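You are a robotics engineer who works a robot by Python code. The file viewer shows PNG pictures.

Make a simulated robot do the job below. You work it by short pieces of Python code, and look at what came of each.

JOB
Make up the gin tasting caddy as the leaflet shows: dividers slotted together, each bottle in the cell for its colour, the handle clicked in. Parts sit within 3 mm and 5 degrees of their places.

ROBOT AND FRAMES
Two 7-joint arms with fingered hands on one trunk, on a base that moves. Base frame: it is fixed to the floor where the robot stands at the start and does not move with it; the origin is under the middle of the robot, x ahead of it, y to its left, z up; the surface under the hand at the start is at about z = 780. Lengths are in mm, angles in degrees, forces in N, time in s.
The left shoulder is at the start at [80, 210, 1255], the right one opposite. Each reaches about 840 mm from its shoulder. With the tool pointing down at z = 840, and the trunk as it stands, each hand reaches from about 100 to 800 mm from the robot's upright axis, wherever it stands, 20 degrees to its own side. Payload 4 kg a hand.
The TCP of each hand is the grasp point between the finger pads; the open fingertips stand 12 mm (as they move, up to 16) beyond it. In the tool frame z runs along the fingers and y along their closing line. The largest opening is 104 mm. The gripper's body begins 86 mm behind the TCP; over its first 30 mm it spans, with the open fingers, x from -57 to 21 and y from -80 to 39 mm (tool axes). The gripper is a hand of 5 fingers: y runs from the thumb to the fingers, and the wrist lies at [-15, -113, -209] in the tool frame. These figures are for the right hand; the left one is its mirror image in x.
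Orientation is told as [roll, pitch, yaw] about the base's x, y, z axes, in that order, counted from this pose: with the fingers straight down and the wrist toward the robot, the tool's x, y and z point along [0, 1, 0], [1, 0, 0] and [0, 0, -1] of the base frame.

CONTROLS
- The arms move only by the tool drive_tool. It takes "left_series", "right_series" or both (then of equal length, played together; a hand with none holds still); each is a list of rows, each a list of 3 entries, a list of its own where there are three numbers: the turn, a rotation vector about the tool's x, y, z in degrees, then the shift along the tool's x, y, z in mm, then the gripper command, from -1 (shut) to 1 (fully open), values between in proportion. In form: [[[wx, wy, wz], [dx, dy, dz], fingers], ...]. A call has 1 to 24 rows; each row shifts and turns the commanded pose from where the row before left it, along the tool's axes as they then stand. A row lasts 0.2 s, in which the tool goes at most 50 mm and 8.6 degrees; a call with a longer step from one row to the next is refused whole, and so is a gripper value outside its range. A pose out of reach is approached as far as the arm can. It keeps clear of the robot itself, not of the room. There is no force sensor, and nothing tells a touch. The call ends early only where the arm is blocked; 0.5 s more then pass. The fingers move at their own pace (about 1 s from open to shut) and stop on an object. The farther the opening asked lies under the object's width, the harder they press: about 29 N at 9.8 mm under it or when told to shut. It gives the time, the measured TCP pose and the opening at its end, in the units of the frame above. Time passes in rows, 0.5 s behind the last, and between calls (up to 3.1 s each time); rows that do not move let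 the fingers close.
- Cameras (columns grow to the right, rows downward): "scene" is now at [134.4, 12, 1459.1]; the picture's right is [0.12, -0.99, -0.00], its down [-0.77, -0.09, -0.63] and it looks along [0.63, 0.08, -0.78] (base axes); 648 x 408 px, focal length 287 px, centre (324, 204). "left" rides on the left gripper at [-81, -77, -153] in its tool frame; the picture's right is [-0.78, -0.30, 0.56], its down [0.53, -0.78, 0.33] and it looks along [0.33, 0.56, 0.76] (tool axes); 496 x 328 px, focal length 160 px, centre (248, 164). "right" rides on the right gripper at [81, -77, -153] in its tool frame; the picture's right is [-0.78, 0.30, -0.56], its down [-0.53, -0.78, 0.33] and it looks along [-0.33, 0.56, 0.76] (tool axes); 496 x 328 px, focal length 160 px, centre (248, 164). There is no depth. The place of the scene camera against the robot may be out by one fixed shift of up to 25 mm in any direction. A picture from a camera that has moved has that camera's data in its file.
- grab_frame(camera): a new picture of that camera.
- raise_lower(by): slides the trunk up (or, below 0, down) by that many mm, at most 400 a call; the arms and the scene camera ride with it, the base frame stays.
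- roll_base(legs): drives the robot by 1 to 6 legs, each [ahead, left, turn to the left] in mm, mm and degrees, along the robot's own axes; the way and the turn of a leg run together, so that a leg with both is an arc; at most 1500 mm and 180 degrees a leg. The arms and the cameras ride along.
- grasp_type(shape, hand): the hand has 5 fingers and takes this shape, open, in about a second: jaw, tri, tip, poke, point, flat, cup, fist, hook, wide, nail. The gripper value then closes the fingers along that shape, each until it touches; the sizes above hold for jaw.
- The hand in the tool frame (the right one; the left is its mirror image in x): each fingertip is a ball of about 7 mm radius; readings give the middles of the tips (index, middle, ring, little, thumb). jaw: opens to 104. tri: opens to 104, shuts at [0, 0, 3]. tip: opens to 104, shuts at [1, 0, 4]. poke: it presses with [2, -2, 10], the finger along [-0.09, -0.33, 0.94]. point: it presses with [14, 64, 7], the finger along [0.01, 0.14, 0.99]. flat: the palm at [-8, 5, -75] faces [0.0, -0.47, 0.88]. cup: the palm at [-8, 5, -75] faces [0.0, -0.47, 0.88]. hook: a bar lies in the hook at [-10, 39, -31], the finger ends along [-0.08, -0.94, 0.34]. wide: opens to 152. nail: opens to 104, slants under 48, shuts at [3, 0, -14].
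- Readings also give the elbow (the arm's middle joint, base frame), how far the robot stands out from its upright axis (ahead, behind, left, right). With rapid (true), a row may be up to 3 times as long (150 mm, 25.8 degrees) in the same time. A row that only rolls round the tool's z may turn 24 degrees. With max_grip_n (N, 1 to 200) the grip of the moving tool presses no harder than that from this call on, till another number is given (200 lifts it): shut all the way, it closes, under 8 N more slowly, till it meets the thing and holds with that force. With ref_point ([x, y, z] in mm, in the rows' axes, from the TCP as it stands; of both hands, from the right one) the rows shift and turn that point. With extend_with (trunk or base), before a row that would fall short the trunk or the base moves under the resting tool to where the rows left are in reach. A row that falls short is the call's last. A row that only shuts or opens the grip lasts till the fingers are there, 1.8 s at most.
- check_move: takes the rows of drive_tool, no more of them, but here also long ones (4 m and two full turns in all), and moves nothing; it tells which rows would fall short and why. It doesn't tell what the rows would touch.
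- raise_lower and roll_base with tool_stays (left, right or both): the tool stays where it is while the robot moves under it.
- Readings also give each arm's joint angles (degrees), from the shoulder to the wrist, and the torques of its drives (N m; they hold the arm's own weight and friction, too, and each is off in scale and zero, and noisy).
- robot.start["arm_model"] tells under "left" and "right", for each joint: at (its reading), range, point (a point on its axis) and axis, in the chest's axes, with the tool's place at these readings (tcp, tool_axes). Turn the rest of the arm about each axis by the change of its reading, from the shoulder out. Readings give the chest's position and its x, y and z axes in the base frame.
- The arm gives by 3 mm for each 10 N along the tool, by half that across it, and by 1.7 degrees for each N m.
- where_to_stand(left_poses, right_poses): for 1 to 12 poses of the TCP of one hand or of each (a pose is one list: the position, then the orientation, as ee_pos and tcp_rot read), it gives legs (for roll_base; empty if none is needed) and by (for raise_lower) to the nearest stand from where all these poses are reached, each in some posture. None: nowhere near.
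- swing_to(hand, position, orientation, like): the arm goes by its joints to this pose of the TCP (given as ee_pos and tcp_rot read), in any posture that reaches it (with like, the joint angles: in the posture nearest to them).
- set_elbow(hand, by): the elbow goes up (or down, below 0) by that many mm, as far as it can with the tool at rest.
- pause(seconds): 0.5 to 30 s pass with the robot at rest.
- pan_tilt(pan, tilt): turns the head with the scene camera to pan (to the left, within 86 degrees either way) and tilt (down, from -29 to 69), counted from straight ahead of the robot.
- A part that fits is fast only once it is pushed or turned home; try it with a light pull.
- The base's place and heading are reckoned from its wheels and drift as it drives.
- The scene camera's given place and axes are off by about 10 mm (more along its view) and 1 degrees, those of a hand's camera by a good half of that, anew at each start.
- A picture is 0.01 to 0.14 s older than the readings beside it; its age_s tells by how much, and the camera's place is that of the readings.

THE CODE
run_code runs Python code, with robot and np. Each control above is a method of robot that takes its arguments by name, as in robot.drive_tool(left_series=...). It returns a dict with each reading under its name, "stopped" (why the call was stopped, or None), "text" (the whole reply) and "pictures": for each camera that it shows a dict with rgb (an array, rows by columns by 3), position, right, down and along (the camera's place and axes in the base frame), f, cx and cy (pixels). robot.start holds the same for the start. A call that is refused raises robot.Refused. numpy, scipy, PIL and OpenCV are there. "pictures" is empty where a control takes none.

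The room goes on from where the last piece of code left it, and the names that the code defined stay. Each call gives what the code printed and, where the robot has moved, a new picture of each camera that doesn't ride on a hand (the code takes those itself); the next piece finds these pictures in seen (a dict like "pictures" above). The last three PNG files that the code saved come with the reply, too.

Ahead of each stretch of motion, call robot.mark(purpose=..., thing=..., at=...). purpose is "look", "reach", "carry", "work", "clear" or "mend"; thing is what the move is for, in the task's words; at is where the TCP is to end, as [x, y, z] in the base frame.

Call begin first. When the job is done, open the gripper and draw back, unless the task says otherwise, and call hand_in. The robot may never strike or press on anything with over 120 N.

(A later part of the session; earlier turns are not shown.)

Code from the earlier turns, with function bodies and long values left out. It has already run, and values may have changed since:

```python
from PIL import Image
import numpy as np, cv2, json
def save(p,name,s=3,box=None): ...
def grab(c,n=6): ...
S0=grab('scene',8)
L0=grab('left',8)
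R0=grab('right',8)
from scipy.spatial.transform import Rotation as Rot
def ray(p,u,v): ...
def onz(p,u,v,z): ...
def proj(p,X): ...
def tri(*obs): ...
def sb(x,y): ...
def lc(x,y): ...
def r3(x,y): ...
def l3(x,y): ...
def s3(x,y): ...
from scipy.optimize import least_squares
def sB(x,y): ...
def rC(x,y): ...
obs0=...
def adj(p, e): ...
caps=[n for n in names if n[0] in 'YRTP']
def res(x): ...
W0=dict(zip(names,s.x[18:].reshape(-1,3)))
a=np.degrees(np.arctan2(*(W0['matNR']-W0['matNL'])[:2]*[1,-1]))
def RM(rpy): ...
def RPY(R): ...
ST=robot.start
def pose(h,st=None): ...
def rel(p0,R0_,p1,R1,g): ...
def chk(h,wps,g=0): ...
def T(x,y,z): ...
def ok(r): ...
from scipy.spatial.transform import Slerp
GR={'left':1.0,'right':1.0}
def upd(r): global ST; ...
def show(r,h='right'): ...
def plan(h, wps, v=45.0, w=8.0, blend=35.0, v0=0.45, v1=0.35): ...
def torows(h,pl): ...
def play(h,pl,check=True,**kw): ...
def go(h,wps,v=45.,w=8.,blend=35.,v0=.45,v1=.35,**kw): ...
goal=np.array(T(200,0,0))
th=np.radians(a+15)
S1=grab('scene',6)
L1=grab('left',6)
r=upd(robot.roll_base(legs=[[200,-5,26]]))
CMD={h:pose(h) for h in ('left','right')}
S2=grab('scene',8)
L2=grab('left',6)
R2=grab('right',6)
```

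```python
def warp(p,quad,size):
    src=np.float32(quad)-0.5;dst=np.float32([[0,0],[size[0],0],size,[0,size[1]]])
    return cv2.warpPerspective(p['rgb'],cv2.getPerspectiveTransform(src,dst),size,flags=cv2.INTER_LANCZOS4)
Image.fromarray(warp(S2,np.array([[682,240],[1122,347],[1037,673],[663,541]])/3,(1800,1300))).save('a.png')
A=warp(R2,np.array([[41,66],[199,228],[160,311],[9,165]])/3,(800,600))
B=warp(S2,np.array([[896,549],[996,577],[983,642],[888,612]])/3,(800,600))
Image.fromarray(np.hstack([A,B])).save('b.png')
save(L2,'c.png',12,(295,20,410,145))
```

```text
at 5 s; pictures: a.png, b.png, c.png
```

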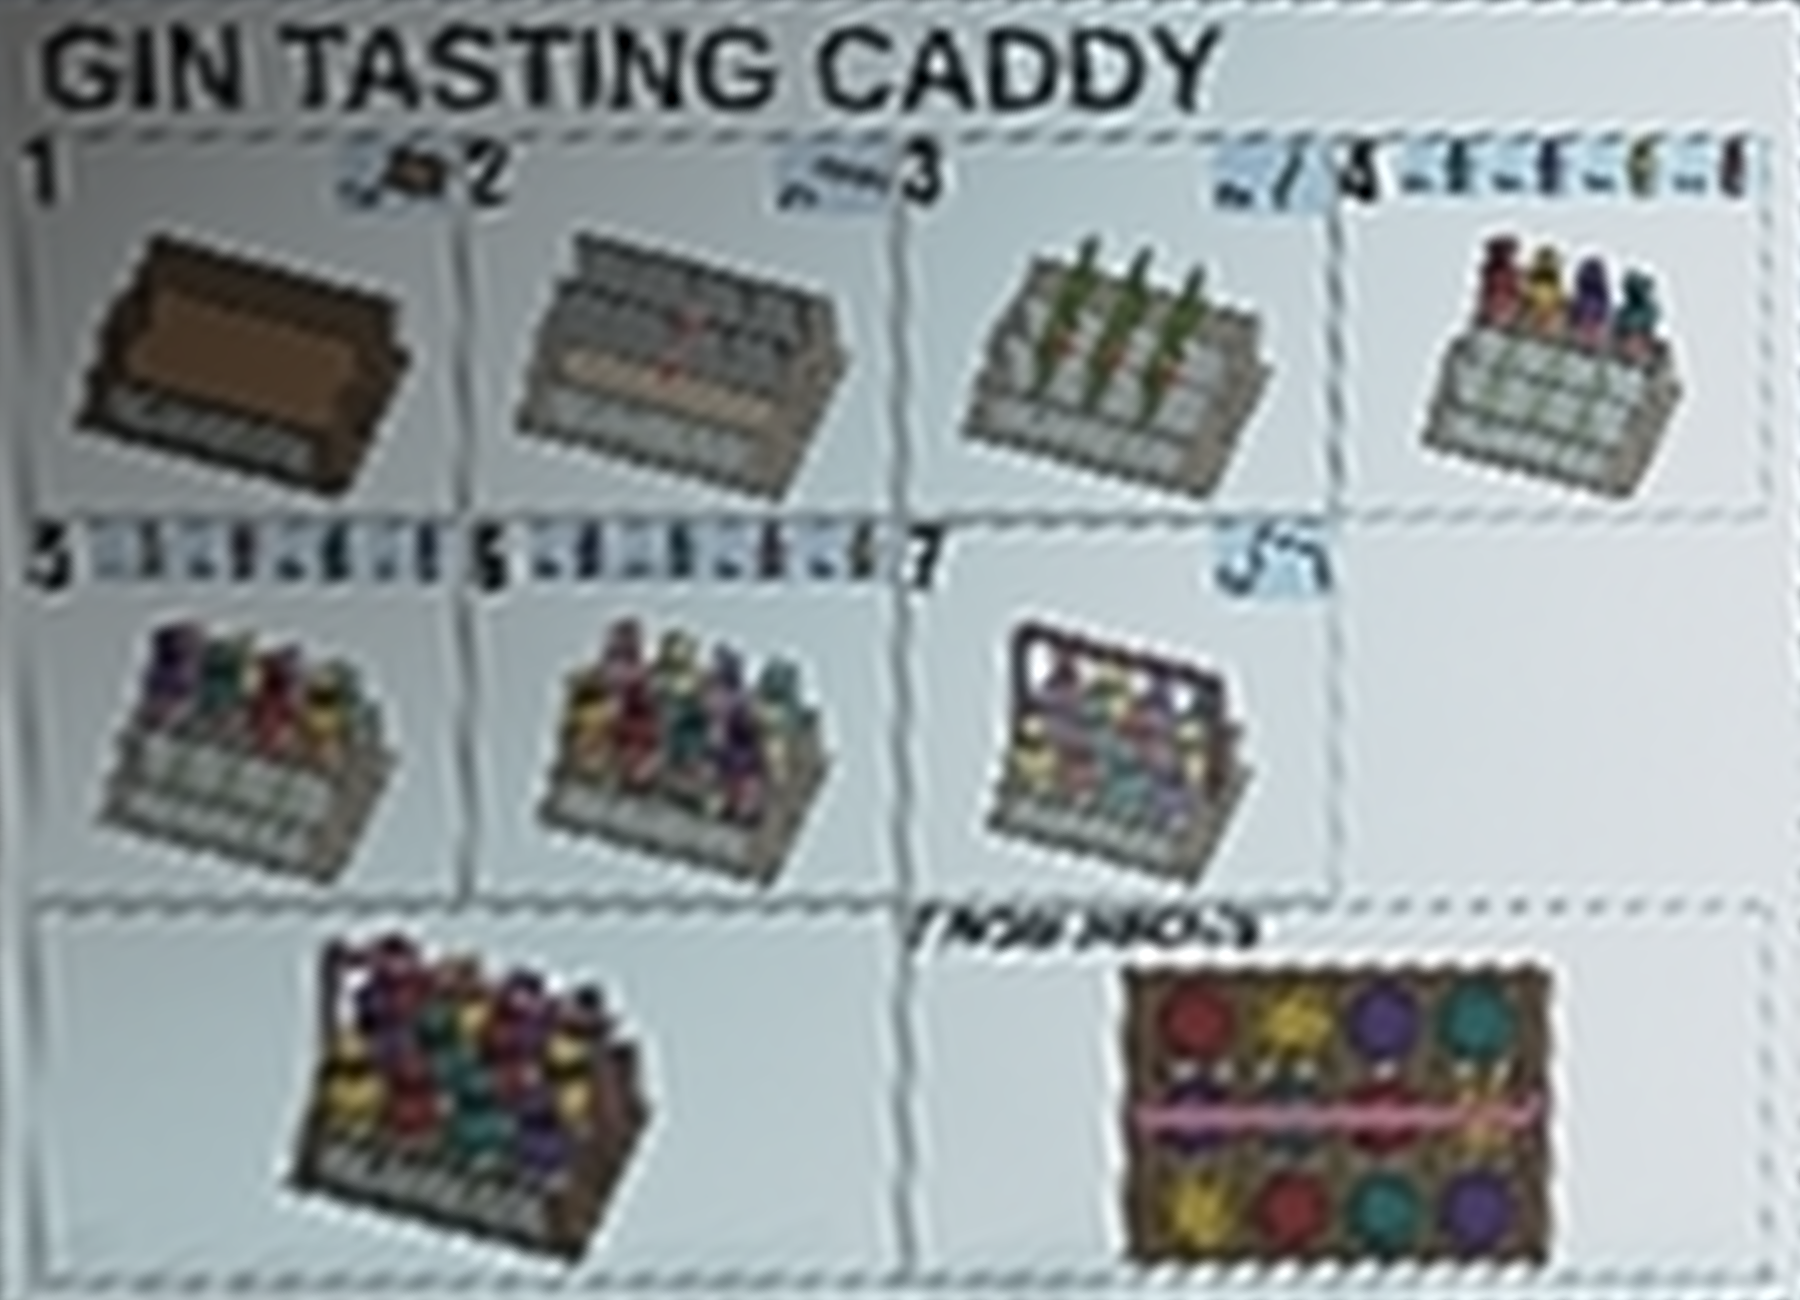

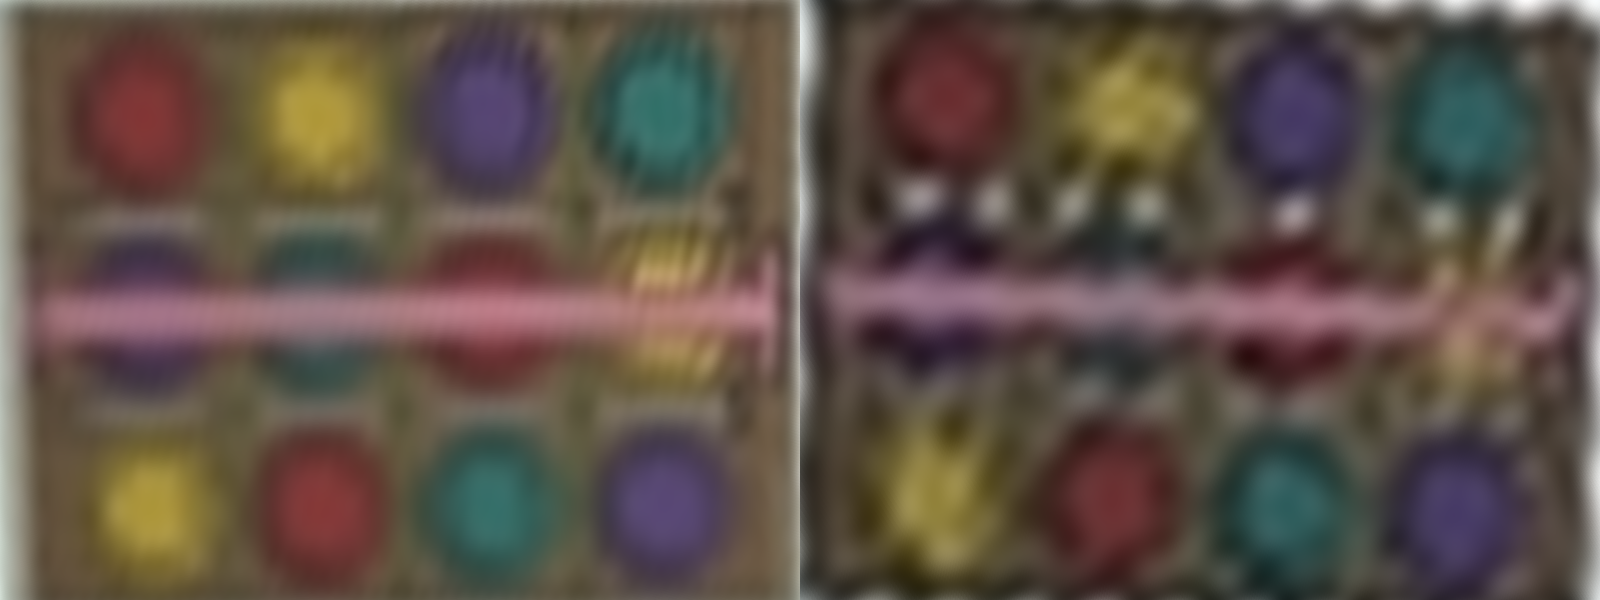

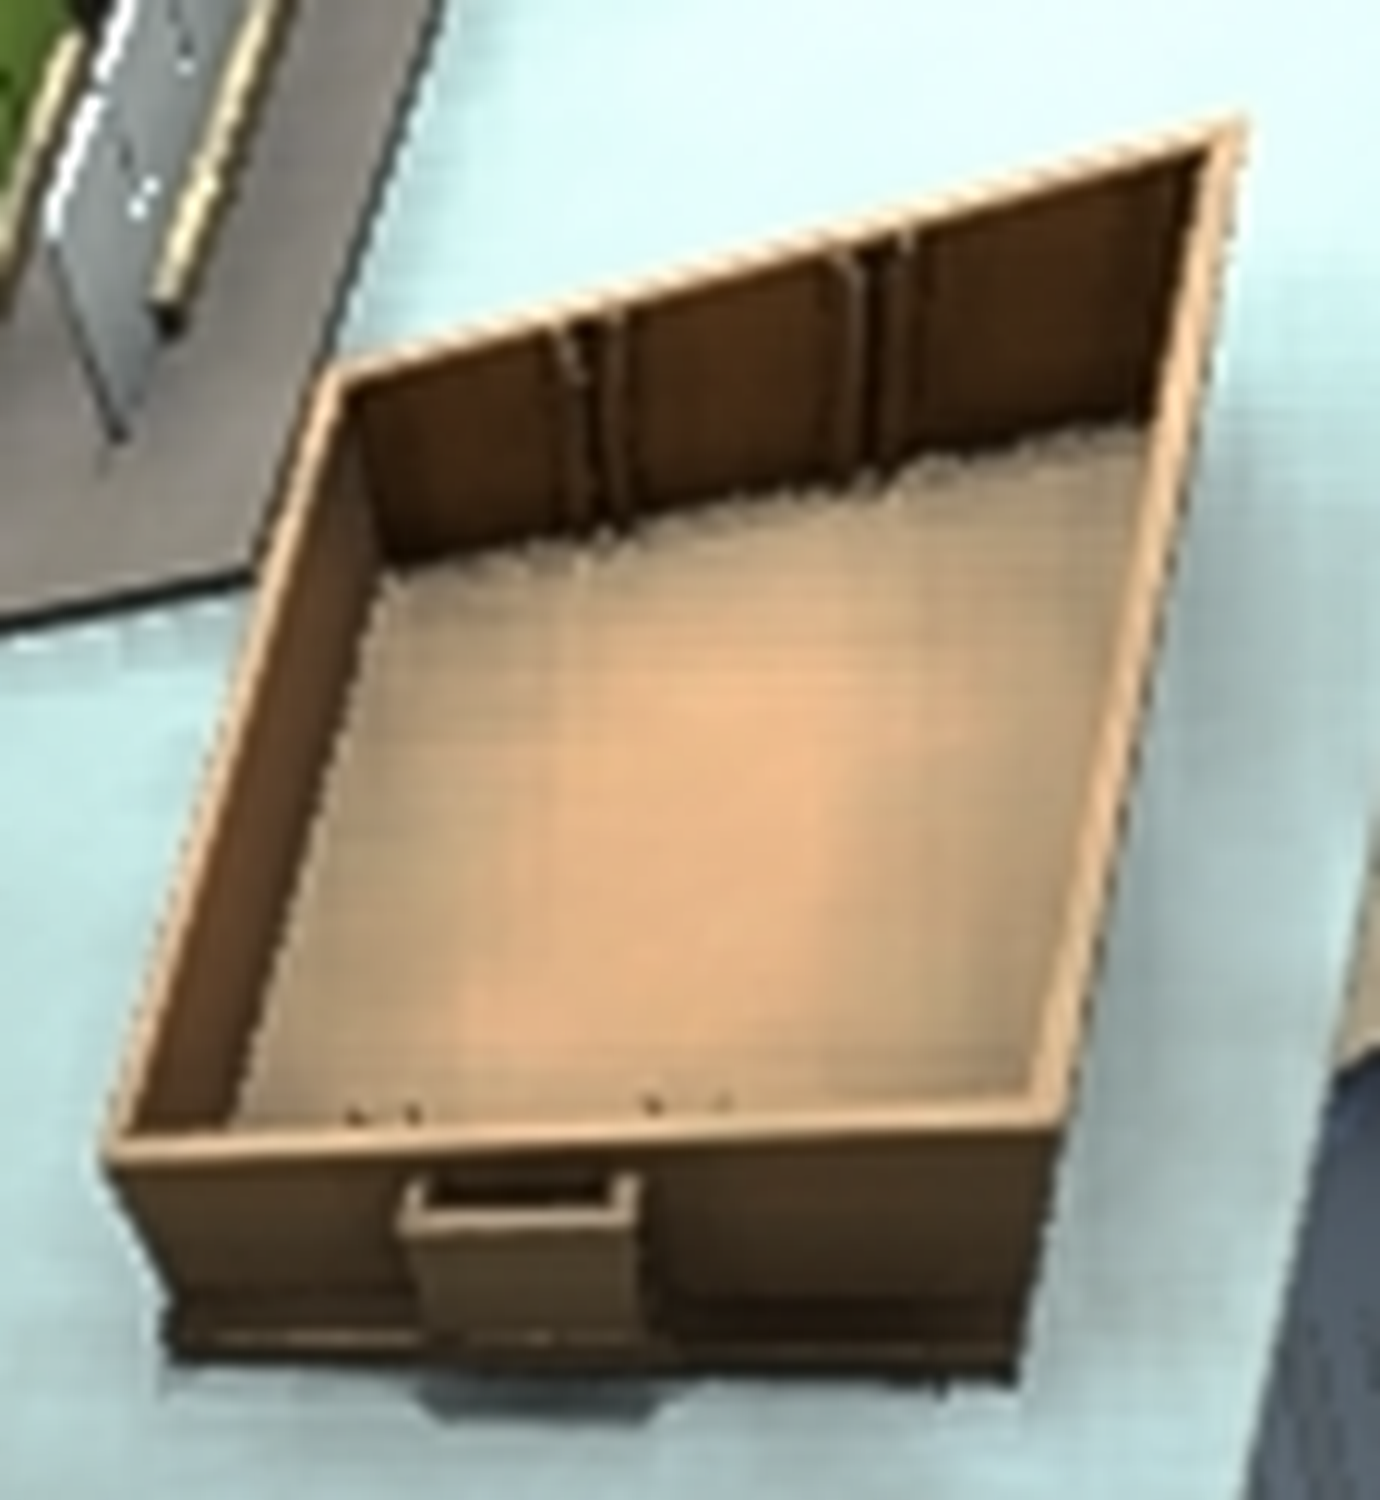

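```python
save(R2,'a.png',8,(35,150,235,328))
save(S2,'b.png',8,(258,195,475,370))
save(R2,'c.png',10,(190,125,340,328))
```

```text
at 5 s; pictures: a.png, b.png
```

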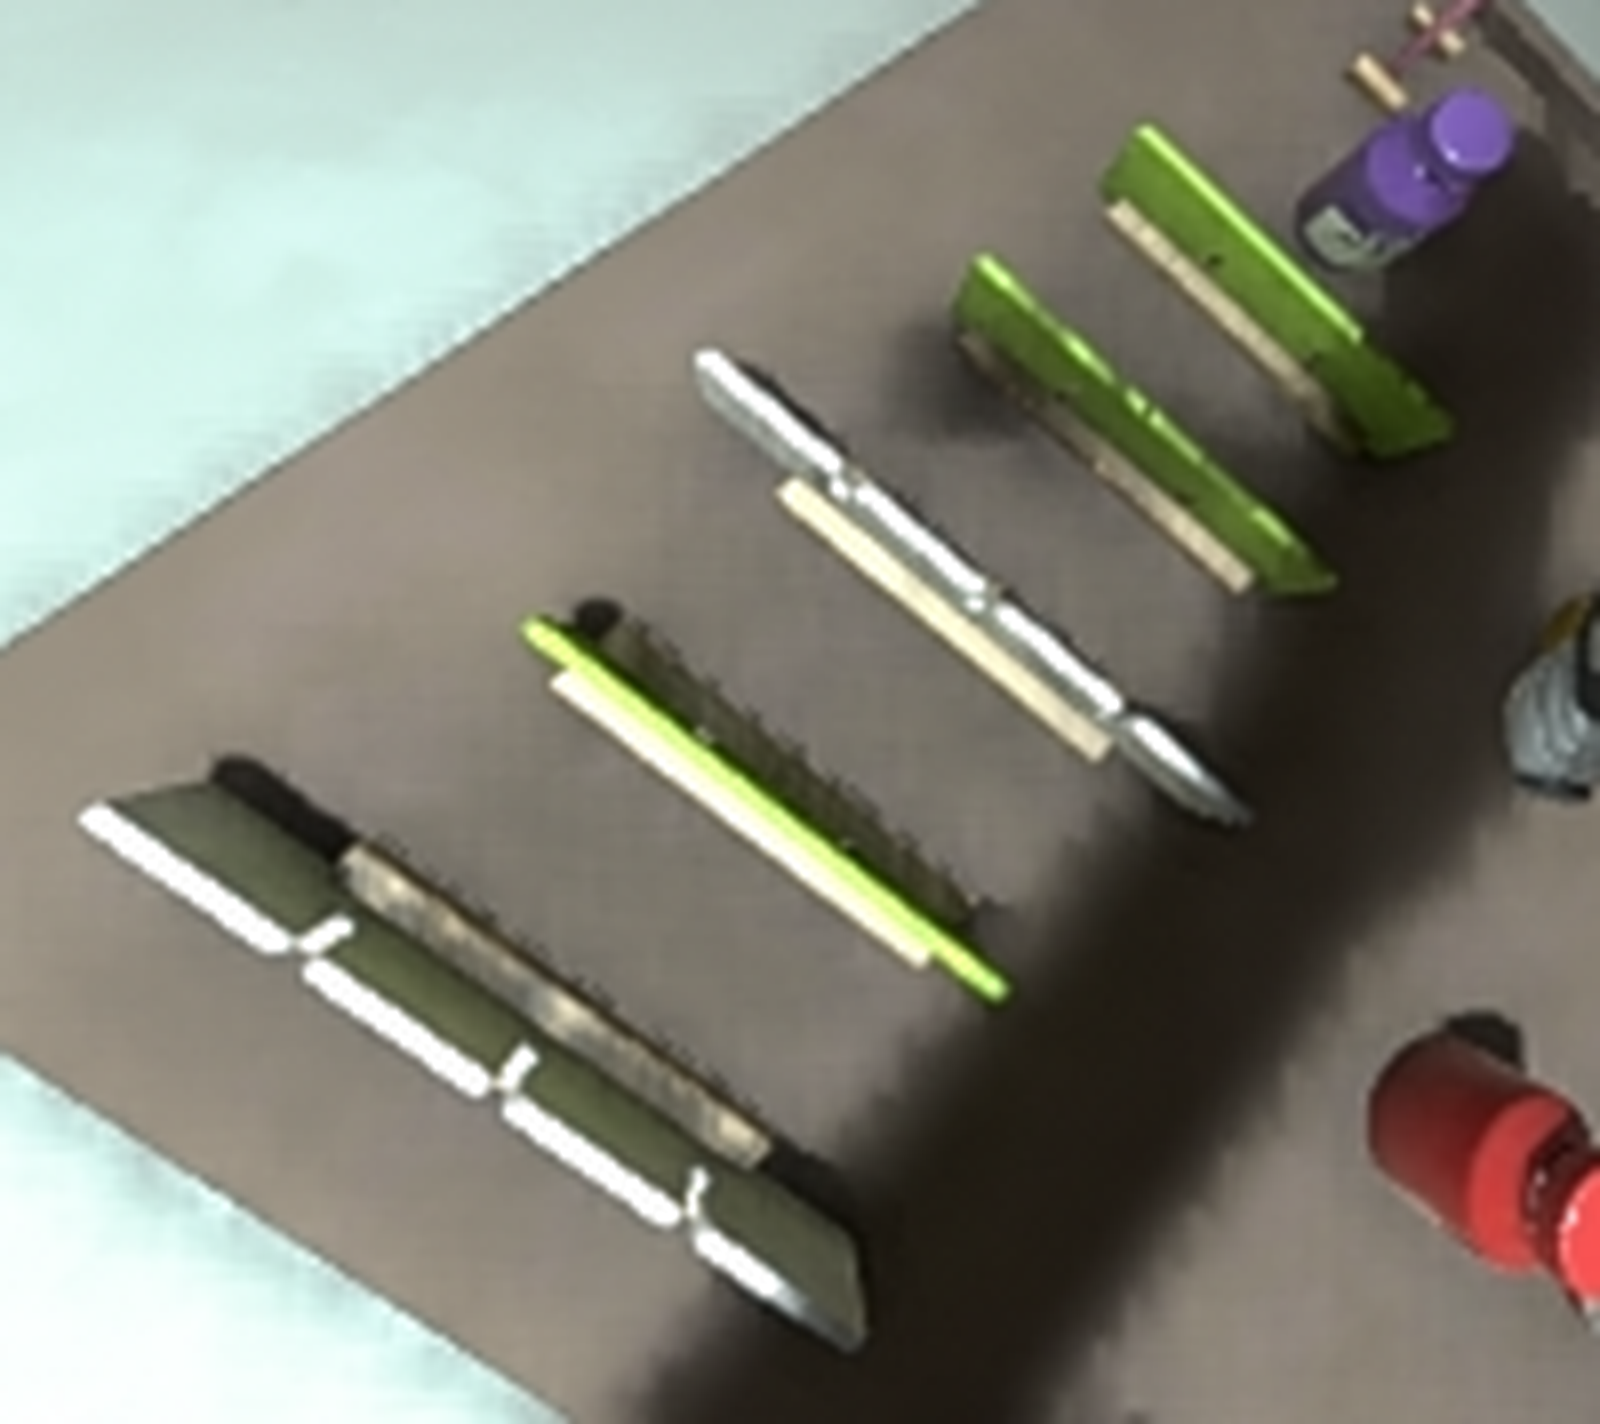

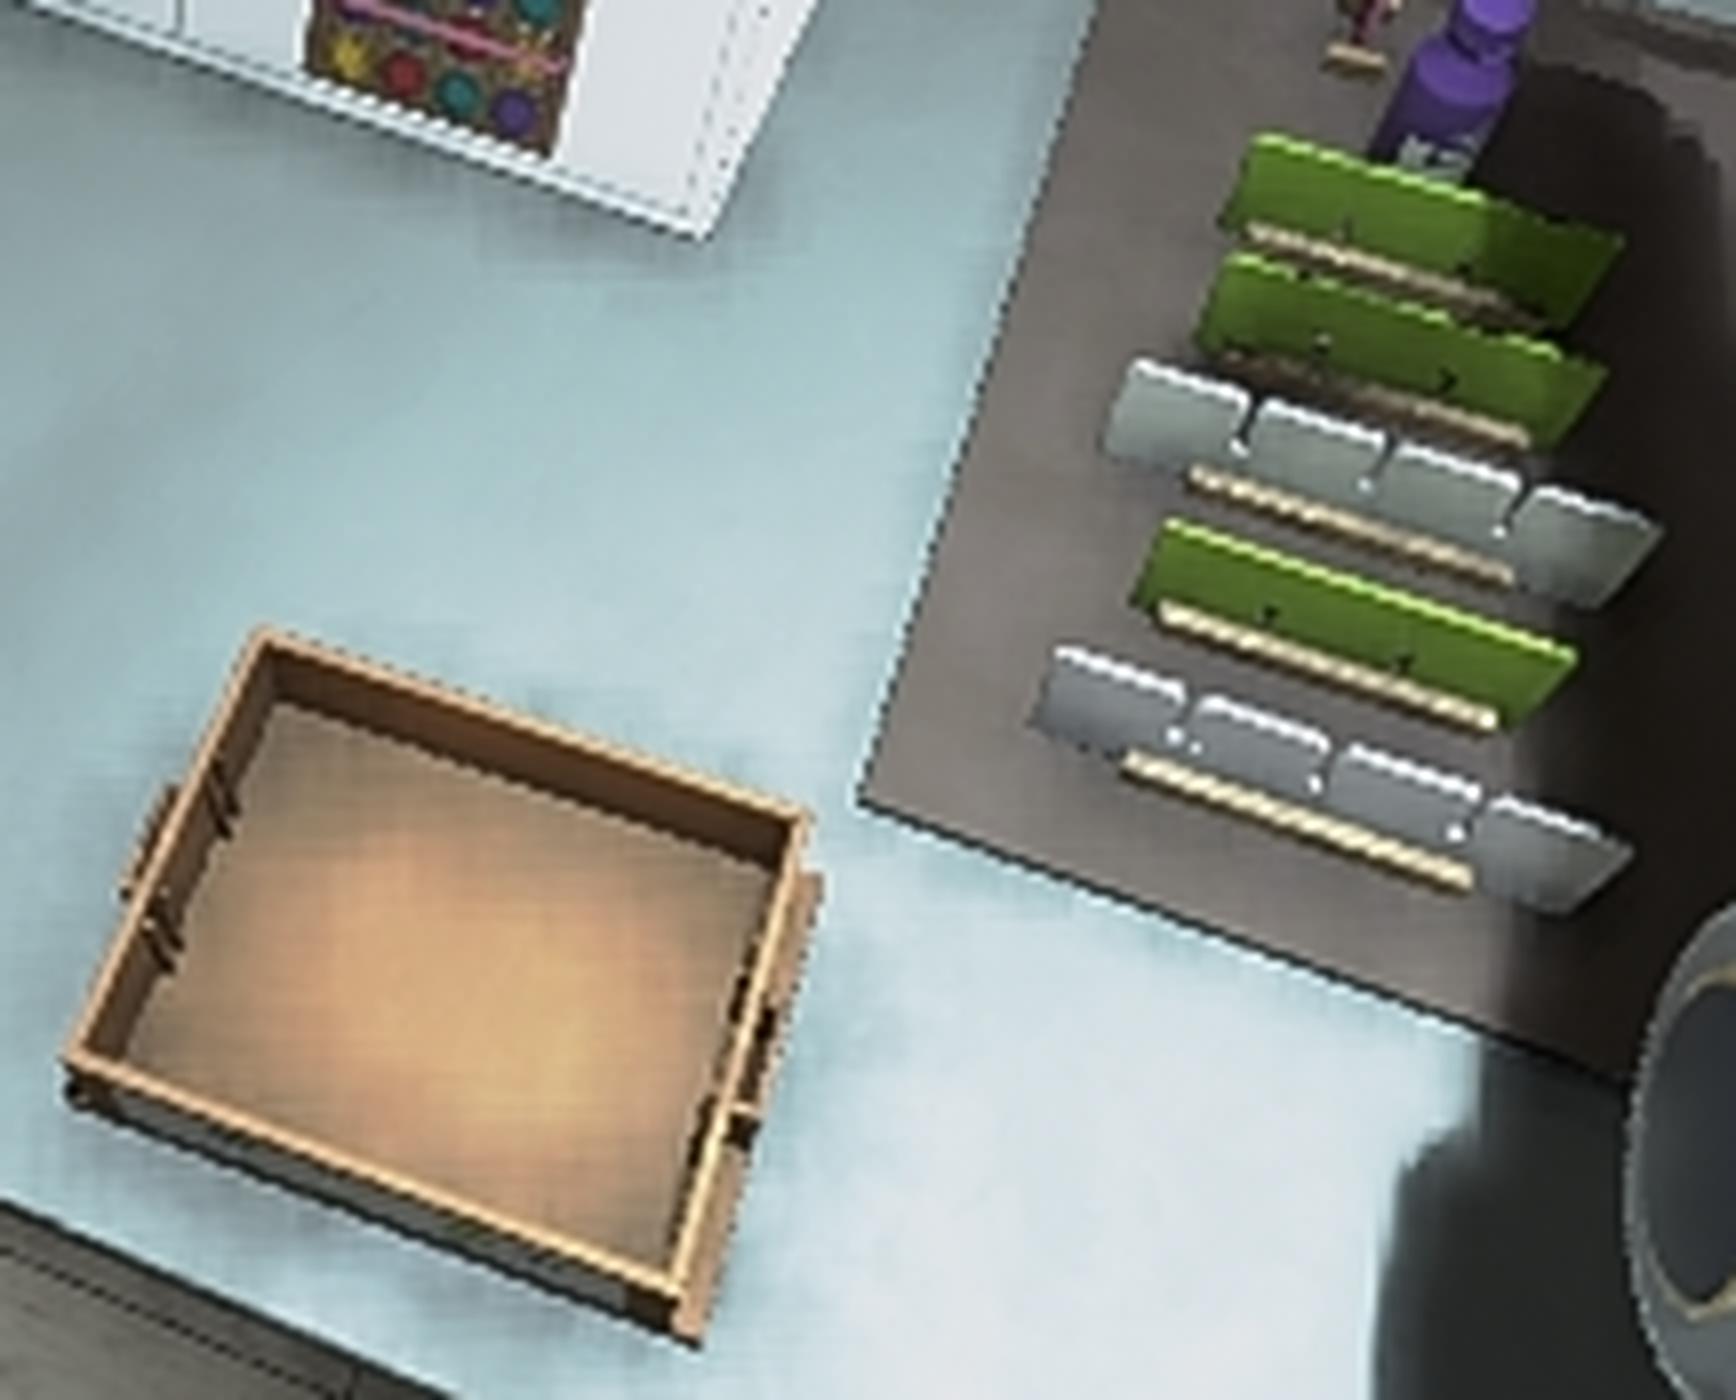

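```python
from PIL import ImageDraw
S0['cam']=S1['cam']=S2['cam']=0;L0['cam']=L1['cam']=L2['cam']=1;R0['cam']=R2['cam']=2
for p in (S0,S1,L0,L1,R0): p['stand']=0
for p in (S2,L2,R2): p['stand']=1
def Z(p,ox,oy,s): return lambda x,y:(p,ox+x/s,oy+y/s)
OBS=[]
def add(n,*os):
    for o in os: OBS.append((n,)+tuple(o))
for n,os_ in obs0.items():
    if n[0]!='c' and n[:2]!='lf': add(n,*os_)
s2=Z(S2,258,195,8);l2=Z(L2,295,20,12);r2=Z(R2,35,150,8);r23=Z(R2,0,0,3);s23=Z(S2,0,0,3);l23=Z(L2,0,0,3)
add('cFL',s2(264,637),l2(120,1150),lc(157,1313));add('cFR',s2(801,817),l2(334,380),lc(527,966),sb(752,1137))
add('cNR',s2(677,1292),l2(1228,135),lc(850,1278),sb(768,1523));add('cNL',s2(74,1057),l2(1047,1112),sb(143,1590))
for n,u,v in [('w1L',(87,812),(1058,652)),('w1R',(855,1342),(1632,850)),('g1L',(528,624),(1167,524)),('g1R',(1003,994),(1578,655)),('w2L',(702,355),(1133,363)),('w2R',(1245,820),(1662,527)),('g2L',(980,260),(1230,258)),('g2R',(1333,584),(1608,372)),('g3L',(1141,128),(1255,137)),('g3R',(1448,432),(1624,238))]: add(n,r2(*u),s2(*v))
add('w1L',l2(53,222));add('P3',r2(1474,128),s23(1334,584));add('matNL',s2(860,798));add('matFL',r23(599,368),s23(1200,536))
add('R1',r23(707,908));add('R2',r23(792,967));add('T2',r23(868,835));add('T3',r23(922,885),s23(1808,784));add('P1',r23(976,952),s23(1925,828));add('Y3',r23(955,748));add('Y2',s23(1524,679));add('T1',s23(1822,928))
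add('hL',r23(700,408),s23(1325,507),l23(630,100));add('hR',s23(1542,558))
PAR={}
def par(n,v,s=1e3): PAR[n]=[np.atleast_1d(np.array(v,float)),np.atleast_1d(np.array(v,float)),s]
par('E0',np.zeros(6),np.array([15,15,18,.8,.8,.8]));par('E1',np.zeros(6),np.array([3,3,4,.4,.4,.4]));par('E2',np.zeros(6),np.array([3,3,4,.4,.4,.4]));par('drift',np.zeros(3),np.array([5,5,.7]))
par('crate',[468,235,9.5]);par('cdim',[82,62,830]);par('ryaw',[11]);par('ddim',[79.5,59,835]);par('zcap',[881]);par('zmat',[783],4);par('zh',[915])
for d in ('w1','w2','g1','g2','g3'): par(d,(W0[d+'L']+W0[d+'R'])[:2]/2)
for n in caps+['hL','hR','matNL','matFL','matNR','matFR']: par(n,W0[n][:2])
def fr(c,yaw,x,y,z):
    t=np.radians(yaw);return np.array([c[0]+x*np.cos(t)-y*np.sin(t),c[1]+x*np.sin(t)+y*np.cos(t),z])
EXTRA={}
def pt(n,V):
    if n in EXTRA: return EXTRA[n](V)
    if n in caps: return np.r_[V[n],V['zcap']]
    if n[:3]=='mat': return np.r_[V[n],V['zmat']]
    if n in('hL','hR'): return np.r_[V[n],V['zh']]
    if n[0]=='c': return fr(V['crate'],V['crate'][2],V['cdim'][1]*(1 if n[1]=='F' else -1),V['cdim'][0]*(1 if n[2]=='L' else -1),V['cdim'][2])
    return fr(V[n[:2]],V['ryaw'][0],0,V['ddim'][0 if n[0]=='w' else 1]*(1 if n[2]=='L' else -1),V['ddim'][2])
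def cam(p,V=None):
    V=V or VAL;e=V['E%d'%p['cam']]+V.get('n%d'%id(p),0);q=adj(p,e)
    if p['stand']==0:
        d=V['drift'];Rz=Rot.from_euler('z',d[2],degrees=True).as_matrix()
        q['position']=Rz@q['position']+[d[0],d[1],0]
        for k in('right','down','along'): q[k]=Rz@q[k]
    return q
def solve(verbose=True):
    global VAL,COV
    views={id(o[1]):o[1] for o in OBS}
    for k in views:
        if 'n%d'%k not in PAR: par('n%d'%k,np.zeros(6),np.array([.4,.4,.4,.08,.08,.08]))
    ks=list(PAR);ix=np.cumsum([0]+[len(PAR[k][0]) for k in ks])
    un=lambda x:{k:x[ix[i]:ix[i+1]] for i,k in enumerate(ks)}
    def f(x):
        V=un(x);C={k:cam(p,V) for k,p in views.items()};Q={n:pt(n,V) for n in {o[0] for o in OBS}}
        r=[(proj(C[id(o[1])],Q[o[0]])[0]-o[2:4])/(o[4] if len(o)>4 else .4) for o in OBS]
        return np.concatenate(r+[(V[k]-PAR[k][1])/PAR[k][2] for k in ks])
    s=least_squares(f,np.concatenate([PAR[k][0] for k in ks]),loss='soft_l1',f_scale=2,x_scale='jac',max_nfev=25)
    VAL=un(s.x);sd=un(np.sqrt(np.diag(np.linalg.inv(s.jac.T@s.jac))))
    for k in ks: PAR[k][0]=VAL[k]
    e=np.linalg.norm(s.fun[:2*len(OBS)].reshape(-1,2),axis=1)
    print('rms',np.sqrt(np.mean(e**2)/2).round(2),'worst',[(OBS[i][0],OBS[i][1]['cam'],e[i].round(1)) for i in np.argsort(-e)[:6]])
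    for k in ks:
        if k[0]!='n' and (verbose is True or k in verbose): print(k,np.round(VAL[k],2).tolist(),'+-',np.round(sd[k],2).tolist())
solve()
def over(p,name,box,s,pts=(),lines=(),circ=()):
    q=cam(p);im=Image.fromarray(p['rgb']).crop(box);im=im.resize((int(im.width*s),int(im.height*s)),Image.BICUBIC);d=ImageDraw.Draw(im)
    f=lambda X:(proj(q,X)-box[:2])*s
    for X in pts:
        u,v=f(X)[0];d.line([u-7,v,u+7,v],fill=(255,0,255));d.line([u,v-7,u,v+7],fill=(255,0,255))
    for Ln in lines: d.line([tuple(x) for x in f(Ln)],fill=(0,80,255))
    for X,r_ in circ:
        t=np.linspace(0,6.29,40)[:,None];w=X-q['position'];w=w/np.linalg.norm(w);e1=np.cross(w,[.3,.2,1]);e1/=np.linalg.norm(e1);e2=np.cross(w,e1)
        d.line([tuple(x) for x in f(X+r_*(np.cos(t)*e1+np.sin(t)*e2))],fill=(255,0,0))
    if name: im.save(name)
    return im
def tips(h='right',st=None):
    st=st or ST;p,R=pose(h,st);return p+np.array(st[h+'_fingertips'])@R.T
over(R2,'a.png',(190,110,340,270),10,circ=[(x,7) for x in tips()])
```

```text
rms 0.74 worst [('w1L', 2, np.float64(5.3)), ('Y2', 1, np.float64(2.1)), ('g1R', 2, np.float64(2.1)), ('g1L', 2, np.float64(2.1)), ('g3R', 2, np.float64(2.0)), ('R1', 1, np.float64(2.0))]
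E0 [1.85, 3.18, 2.33, -1.51, 0.34, 0.74] +- [2.91, 2.8, 3.9, 0.16, 0.22, 0.23]
E1 [3.41, -2.5, -1.32, -0.11, 0.15, -0.2] +- [2.06, 1.8, 2.49, 0.21, 0.18, 0.23]
E2 [-1.59, 5.45, -2.77, 0.03, -0.17, -0.61] +- [2.6, 2.53, 2.42, 0.18, 0.17, 0.21]
drift [-1.06, -1.24, 0.26] +- [1.32, 1.96, 0.11]
crate [459.63, 227.67, 13.18] +- [1.75, 1.93, 0.29]
cdim [80.13, 60.42, 835.68] +- [0.57, 0.46, 3.06]
ryaw [11.38] +- [0.29]
ddim [77.54, 57.6, 843.87] +- [0.51, 0.4, 3.03]
zcap [886.54] +- [2.95]
zmat [785.87] +- [3.31]
zh [921.25] +- [2.96]
w1 [629.53, 47.49] +- [2.32, 2.88]
w2 [727.33, 67.32] +- [2.48, 2.9]
g1 [678.34, 57.53] +- [2.38, 2.88]
g2 [775.97, 76.97] +- [2.64, 2.95]
g3 [824.81, 87.2] +- [2.83, 3.01]
Y1 [644.16, -108.75] +- [2.93, 3.75]
R1 [745.74, -113.37] +- [3.11, 3.91]
R2 [763.98, -182.41] +- [3.43, 4.37]
T1 [755.5, -261.85] +- [3.73, 4.83]
Y2 [855.85, -59.87] +- [3.42, 3.83]
T2 [856.4, -189.51] +- [3.78, 4.58]
T3 [869.77, -251.46] +- [4.02, 4.97]
P1 [874.22, -322.08] +- [4.29, 5.42]
R3 [947.15, -105.34] +- [4.2, 4.34]
P2 [1003.24, -151.18] +- [4.69, 4.75]
Y3 [975.76, -230.31] +- [4.51, 5.11]
P3 [870.25, 96.03] +- [3.06, 3.09]
hL [918.8, 131.91] +- [3.29, 3.05]
hR [953.56, -36.4] +- [3.96, 3.94]
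matNL [569.29, 156.36] +- [2.27, 2.41]
matFL [958.75, 235.19] +- [3.65, 3.05]
matNR [677.77, -387.67] +- [4.45, 5.41]
matFR [1067.82, -309.7] +- [6.11, 5.79]
at 5 s; pictures: a.png
```

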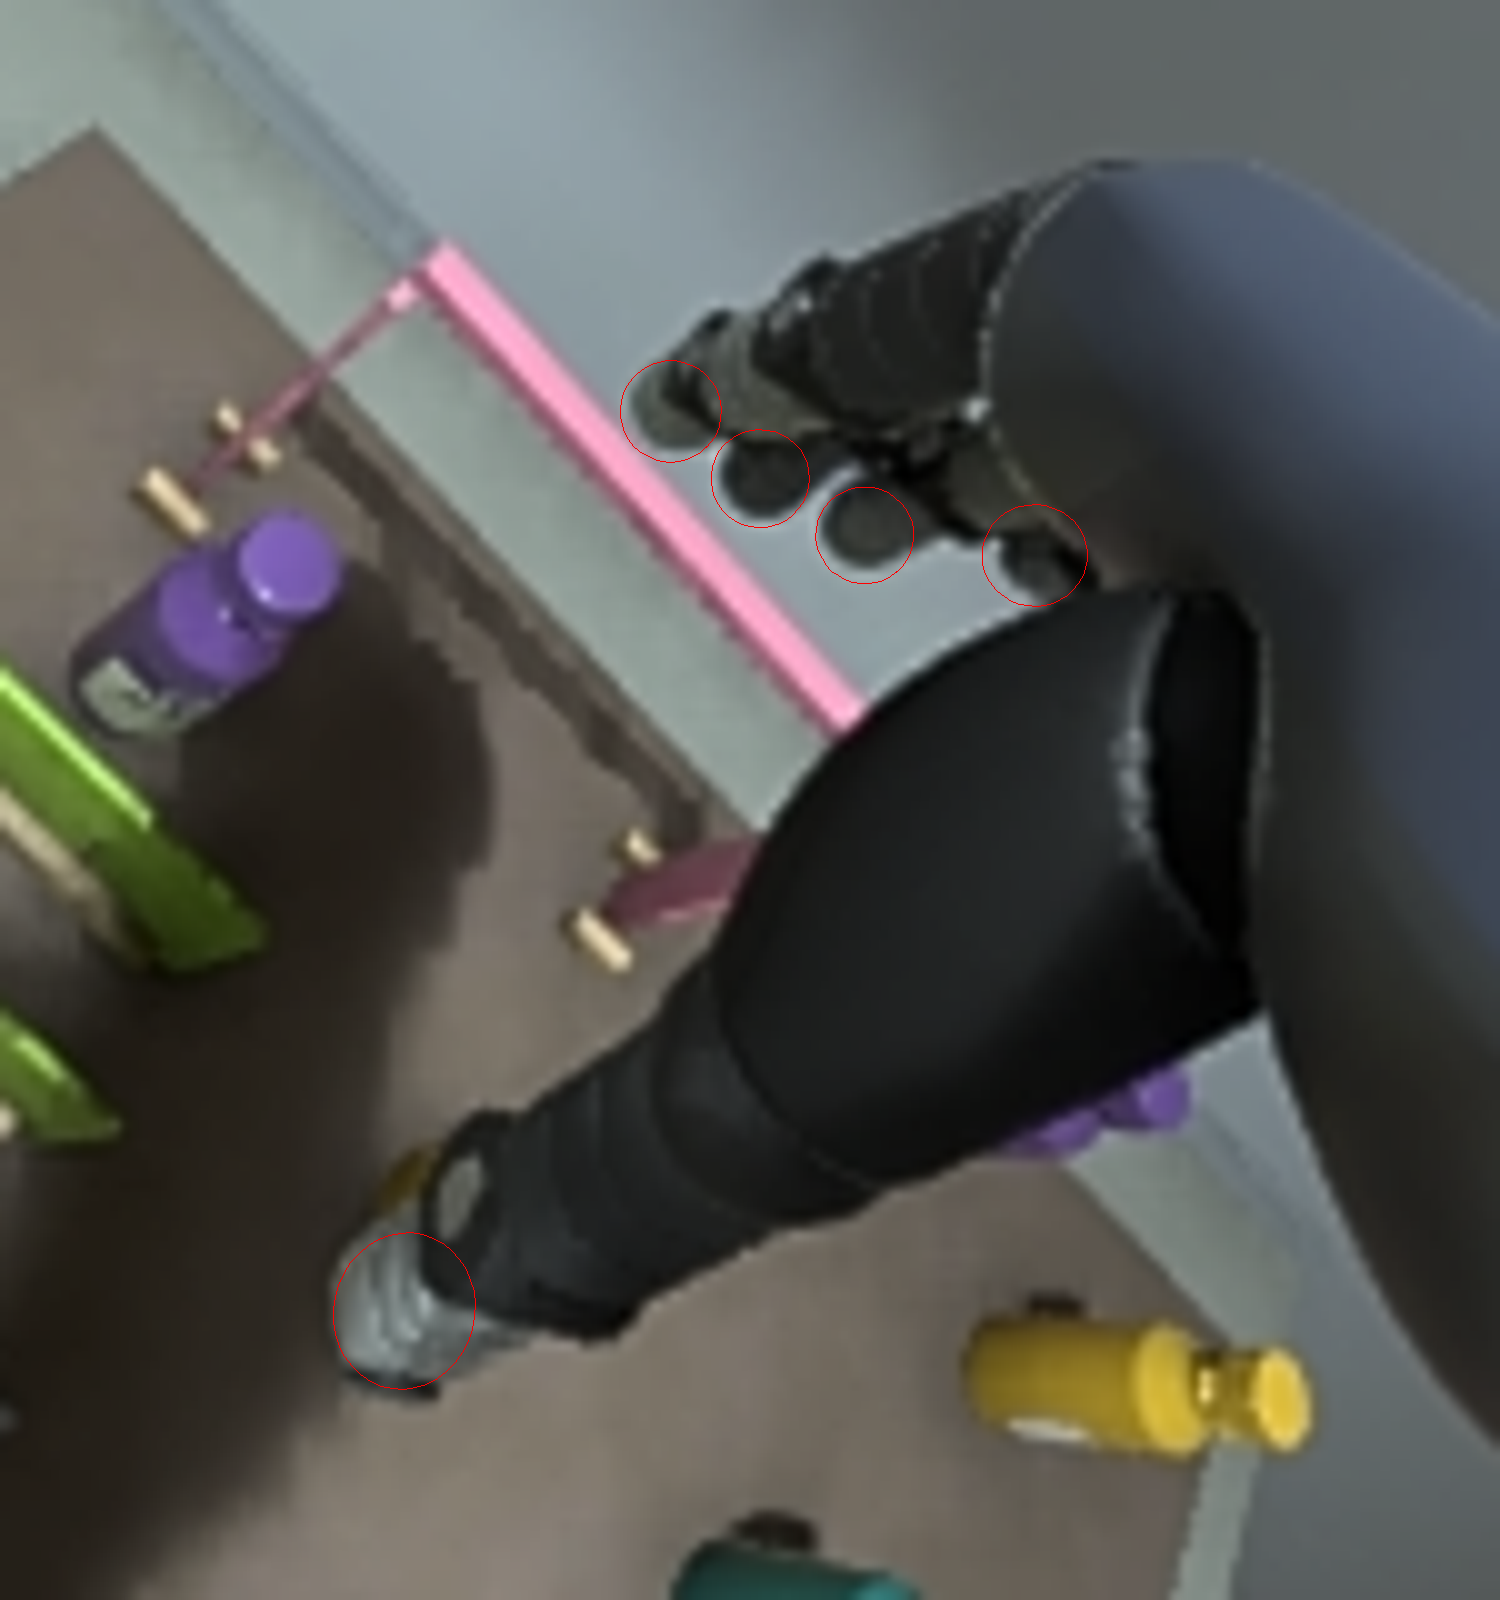

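```python
from scipy.ndimage import map_coordinates, gaussian_filter1d
def edge_pts(p,A,B,half=4,n=40,sign=0,ch=None):
    g=p['rgb'].astype(float);g=g.mean(2) if ch is None else g@np.array(ch,float)
    A=np.array(A,float);B=np.array(B,float);t=(B-A)/np.linalg.norm(B-A);nn=np.array([-t[1],t[0]]);o=np.arange(-half,half+.01,.1);out=[]
    for s_ in np.linspace(0,1,n):
        c=A+(B-A)*s_;pr=0
        for k in(-1,-.5,0,.5,1):
            xy=c+k*t+o[:,None]*nn;pr=pr+map_coordinates(g,[xy[:,1]-.5,xy[:,0]-.5],order=1)
        d=gaussian_filter1d(pr,5,order=1);d=np.abs(d) if sign==0 else d*sign
        out.append(o[np.argmax(d)])
    return np.array(out),nn
for nm,p,A,B in [('L2 table',L2,(1285/3,10/3),(1086/3,975/3)),('L0 table',L0,(600/3,980/3),(1480/3,358/3)),('R0 table',R0,(10/3,675/3),(660/3,768/3)),('R0 mat',R0,(5/3,280/3),(745/3,566/3)),('R2 mat',R2,(10/3,765/3),(590/3,374/3)),('S2 table',S2,(420/3,880/3),(1180/3,1218/3)),('S1 table',S1,(440/3,897/3),(1500/3,808/3))]:
    o,_=edge_pts(p,A,B,4,24);x=np.linspace(-1,1,24);c=np.polyfit(x,o,2);print(nm,np.round(c,2).tolist(),o)
```

```text
L2 table [-0.21, -0.09, 0.8] [ 0.6  0.7  0.7  0.8  0.9  1.   1.1  1.1  0.5  0.5  0.6  0.7  0.8 -0.2  0.4  1.3  0.2  1.5  1.5  1.6  0.4 -0.3  1.2 -0.2]
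L0 table [-0.37, 0.37, -0.45] [-1.1 -1.3 -1.2 -1.2 -1.1 -1.   0.3  0.   0.2 -0.8 -0.8 -0.6 -0.7 -0.6 -0.6 -0.5 -0.4 -0.4 -0.4 -0.3 -0.4 -0.3 -0.4 -0.3]
R0 table [0.75, 0.15, -0.76] [-1.2 -0.3  2.2 -1.1 -0.9 -0.8 -1.  -0.6 -0.8 -1.  -0.7 -0.8 -1.1 -0.6 -0.8 -0.7  0.4  0.1 -1.3 -0.5 -0.1 -0.5  0.3  0.1]
R0 mat [-0.03, 0.29, 0.58] [0.1 0.4 0.4 0.3 0.4 0.5 0.4 0.5 0.5 0.5 0.6 0.5 0.6 0.7 0.5 0.7 0.6 0.7 0.8 0.7 0.8 0.8 0.9 0.8]
R2 mat [0.02, 1.25, -1.55] [-2.5 -2.7 -2.7 -2.6 -2.3 -2.3 -2.1 -2.1 -2.1 -1.9 -1.6 -1.6 -1.6 -1.4 -1.2 -1.  -1.  -1.  -0.8 -0.6 -0.5 -0.5 -0.5 -0.4]
S2 table [0.72, -0.7, -1.25] [ 0.8  0.8 -0.8 -0.8 -1.  -0.9 -1.  -1.  -1.  -1.1 -1.1 -1.  -1.2 -1.1 -1.2 -1.3 -1.2 -1.3 -1.4 -1.3 -1.3 -1.6 -1.4 -1.4]
S1 table [1.48, 0.37, 0.08] [ 1.   0.4  0.6  0.8  0.3  0.5  0.7  0.3  0.4  0.5  0.4  0.3  0.5  0.4  0.1  0.4  0.3  0.   0.2  0.  -0.1  0.1  3.3  3.4]
at 5 s; pictures: none, as the robot has not moved
```

```python
import time
def solve(verbose=True):
    global VAL
    views={id(o[1]):o[1] for o in OBS}
    for k in views:
        if 'n%d'%k not in PAR: par('n%d'%k,np.zeros(6),np.array([.4,.4,.4,.08,.08,.08]))
    ks=list(PAR);ix=np.cumsum([0]+[len(PAR[k][0]) for k in ks])
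    un=lambda x:{k:x[ix[i]:ix[i+1]] for i,k in enumerate(ks)}
    byv={k:[i for i,o in enumerate(OBS) if id(o[1])==k] for k in views};uv=np.array([o[2:4] for o in OBS]);sg=np.array([o[4] if len(o)>4 else .4 for o in OBS])[:,None]
    nms={o[0] for o in OBS}
    def f(x):
        V=un(x);Q={n:pt(n,V) for n in nms};r=np.zeros((len(OBS),2))
        for k,p in views.items(): r[byv[k]]=proj(cam(p,V),[Q[OBS[i][0]] for i in byv[k]])
        return np.concatenate([((r-uv)/sg).ravel()]+[(V[k]-PAR[k][1])/PAR[k][2] for k in ks])
    x=np.concatenate([PAR[k][0] for k in ks]);m=2*len(OBS)
    for it in range(8):
        r=f(x);J=np.stack([(f(x+1e-3*e)-r)/1e-3 for e in np.eye(len(x))],1)
        w=np.ones(len(r));e=np.linalg.norm(r[:m].reshape(-1,2),axis=1);w[:m]=np.repeat(1/np.maximum(1,e/2),2)
        H=J.T@(J*w[:,None]);dx=-np.linalg.solve(H,J.T@(w*r));x=x+dx
        if np.abs(dx).max()<.03: break
    r=f(x);VAL=un(x);sd=un(np.sqrt(np.diag(np.linalg.inv(H))))
    for k in ks: PAR[k][0]=VAL[k]
    e=np.linalg.norm(r[:m].reshape(-1,2),axis=1)
    print('it',it,'rms',np.sqrt(np.mean(e**2)/2).round(2),'worst',[(OBS[i][0],OBS[i][1]['cam'],float(e[i].round(1))) for i in np.argsort(-e)[:6]])
    for k in ks:
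        if k[0]!='n' and (verbose is True or k in verbose): print(k,np.round(VAL[k],2).tolist(),'+-',np.round(sd[k],2).tolist())
KEY=['E0','E1','E2','drift','crate','cdim','ryaw','ddim','zcap','zmat','zh','w1','w2','g1']
solve(KEY)
ST2=ST
over(S2,'a.png',(150,180,250,250),14,circ=[(x,7) for x in tips('left')])
over(S2,'b.png',(455,130,525,220),14,circ=[(x,7) for x in tips('right')])
over(L2,'c.png',(180,125,290,270),10,circ=[(x,7) for x in tips('left')])
```

```text
it 1 rms 0.74 worst [('w1L', 2, 5.5), ('Y2', 1, 2.0), ('g1R', 2, 2.0), ('g1L', 2, 1.9), ('g2R', 1, 1.9), ('g3R', 2, 1.9)]
E0 [1.52, 2.95, 2.78, -1.5, 0.35, 0.73] +- [2.72, 2.5, 3.63, 0.15, 0.21, 0.2]
E1 [3.17, -2.69, -1.22, -0.11, 0.15, -0.21] +- [1.8, 1.64, 2.36, 0.19, 0.17, 0.21]
E2 [-1.69, 4.98, -2.93, 0.03, -0.18, -0.61] +- [2.47, 2.02, 2.24, 0.17, 0.16, 0.19]
drift [-1.03, -1.0, 0.26] +- [1.21, 1.84, 0.11]
crate [459.79, 227.94, 13.18] +- [1.55, 1.74, 0.26]
cdim [80.04, 60.37, 836.19] +- [0.52, 0.42, 2.69]
ryaw [11.4] +- [0.26]
ddim [77.49, 57.53, 844.38] +- [0.47, 0.36, 2.67]
zcap [886.95] +- [2.61]
zmat [786.21] +- [2.97]
zh [921.63] +- [2.65]
w1 [629.54, 47.98] +- [2.1, 2.52]
w2 [727.29, 67.78] +- [2.31, 2.51]
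g1 [678.33, 58.08] +- [2.18, 2.5]
at 5 s; pictures: a.png, b.png, c.png
```

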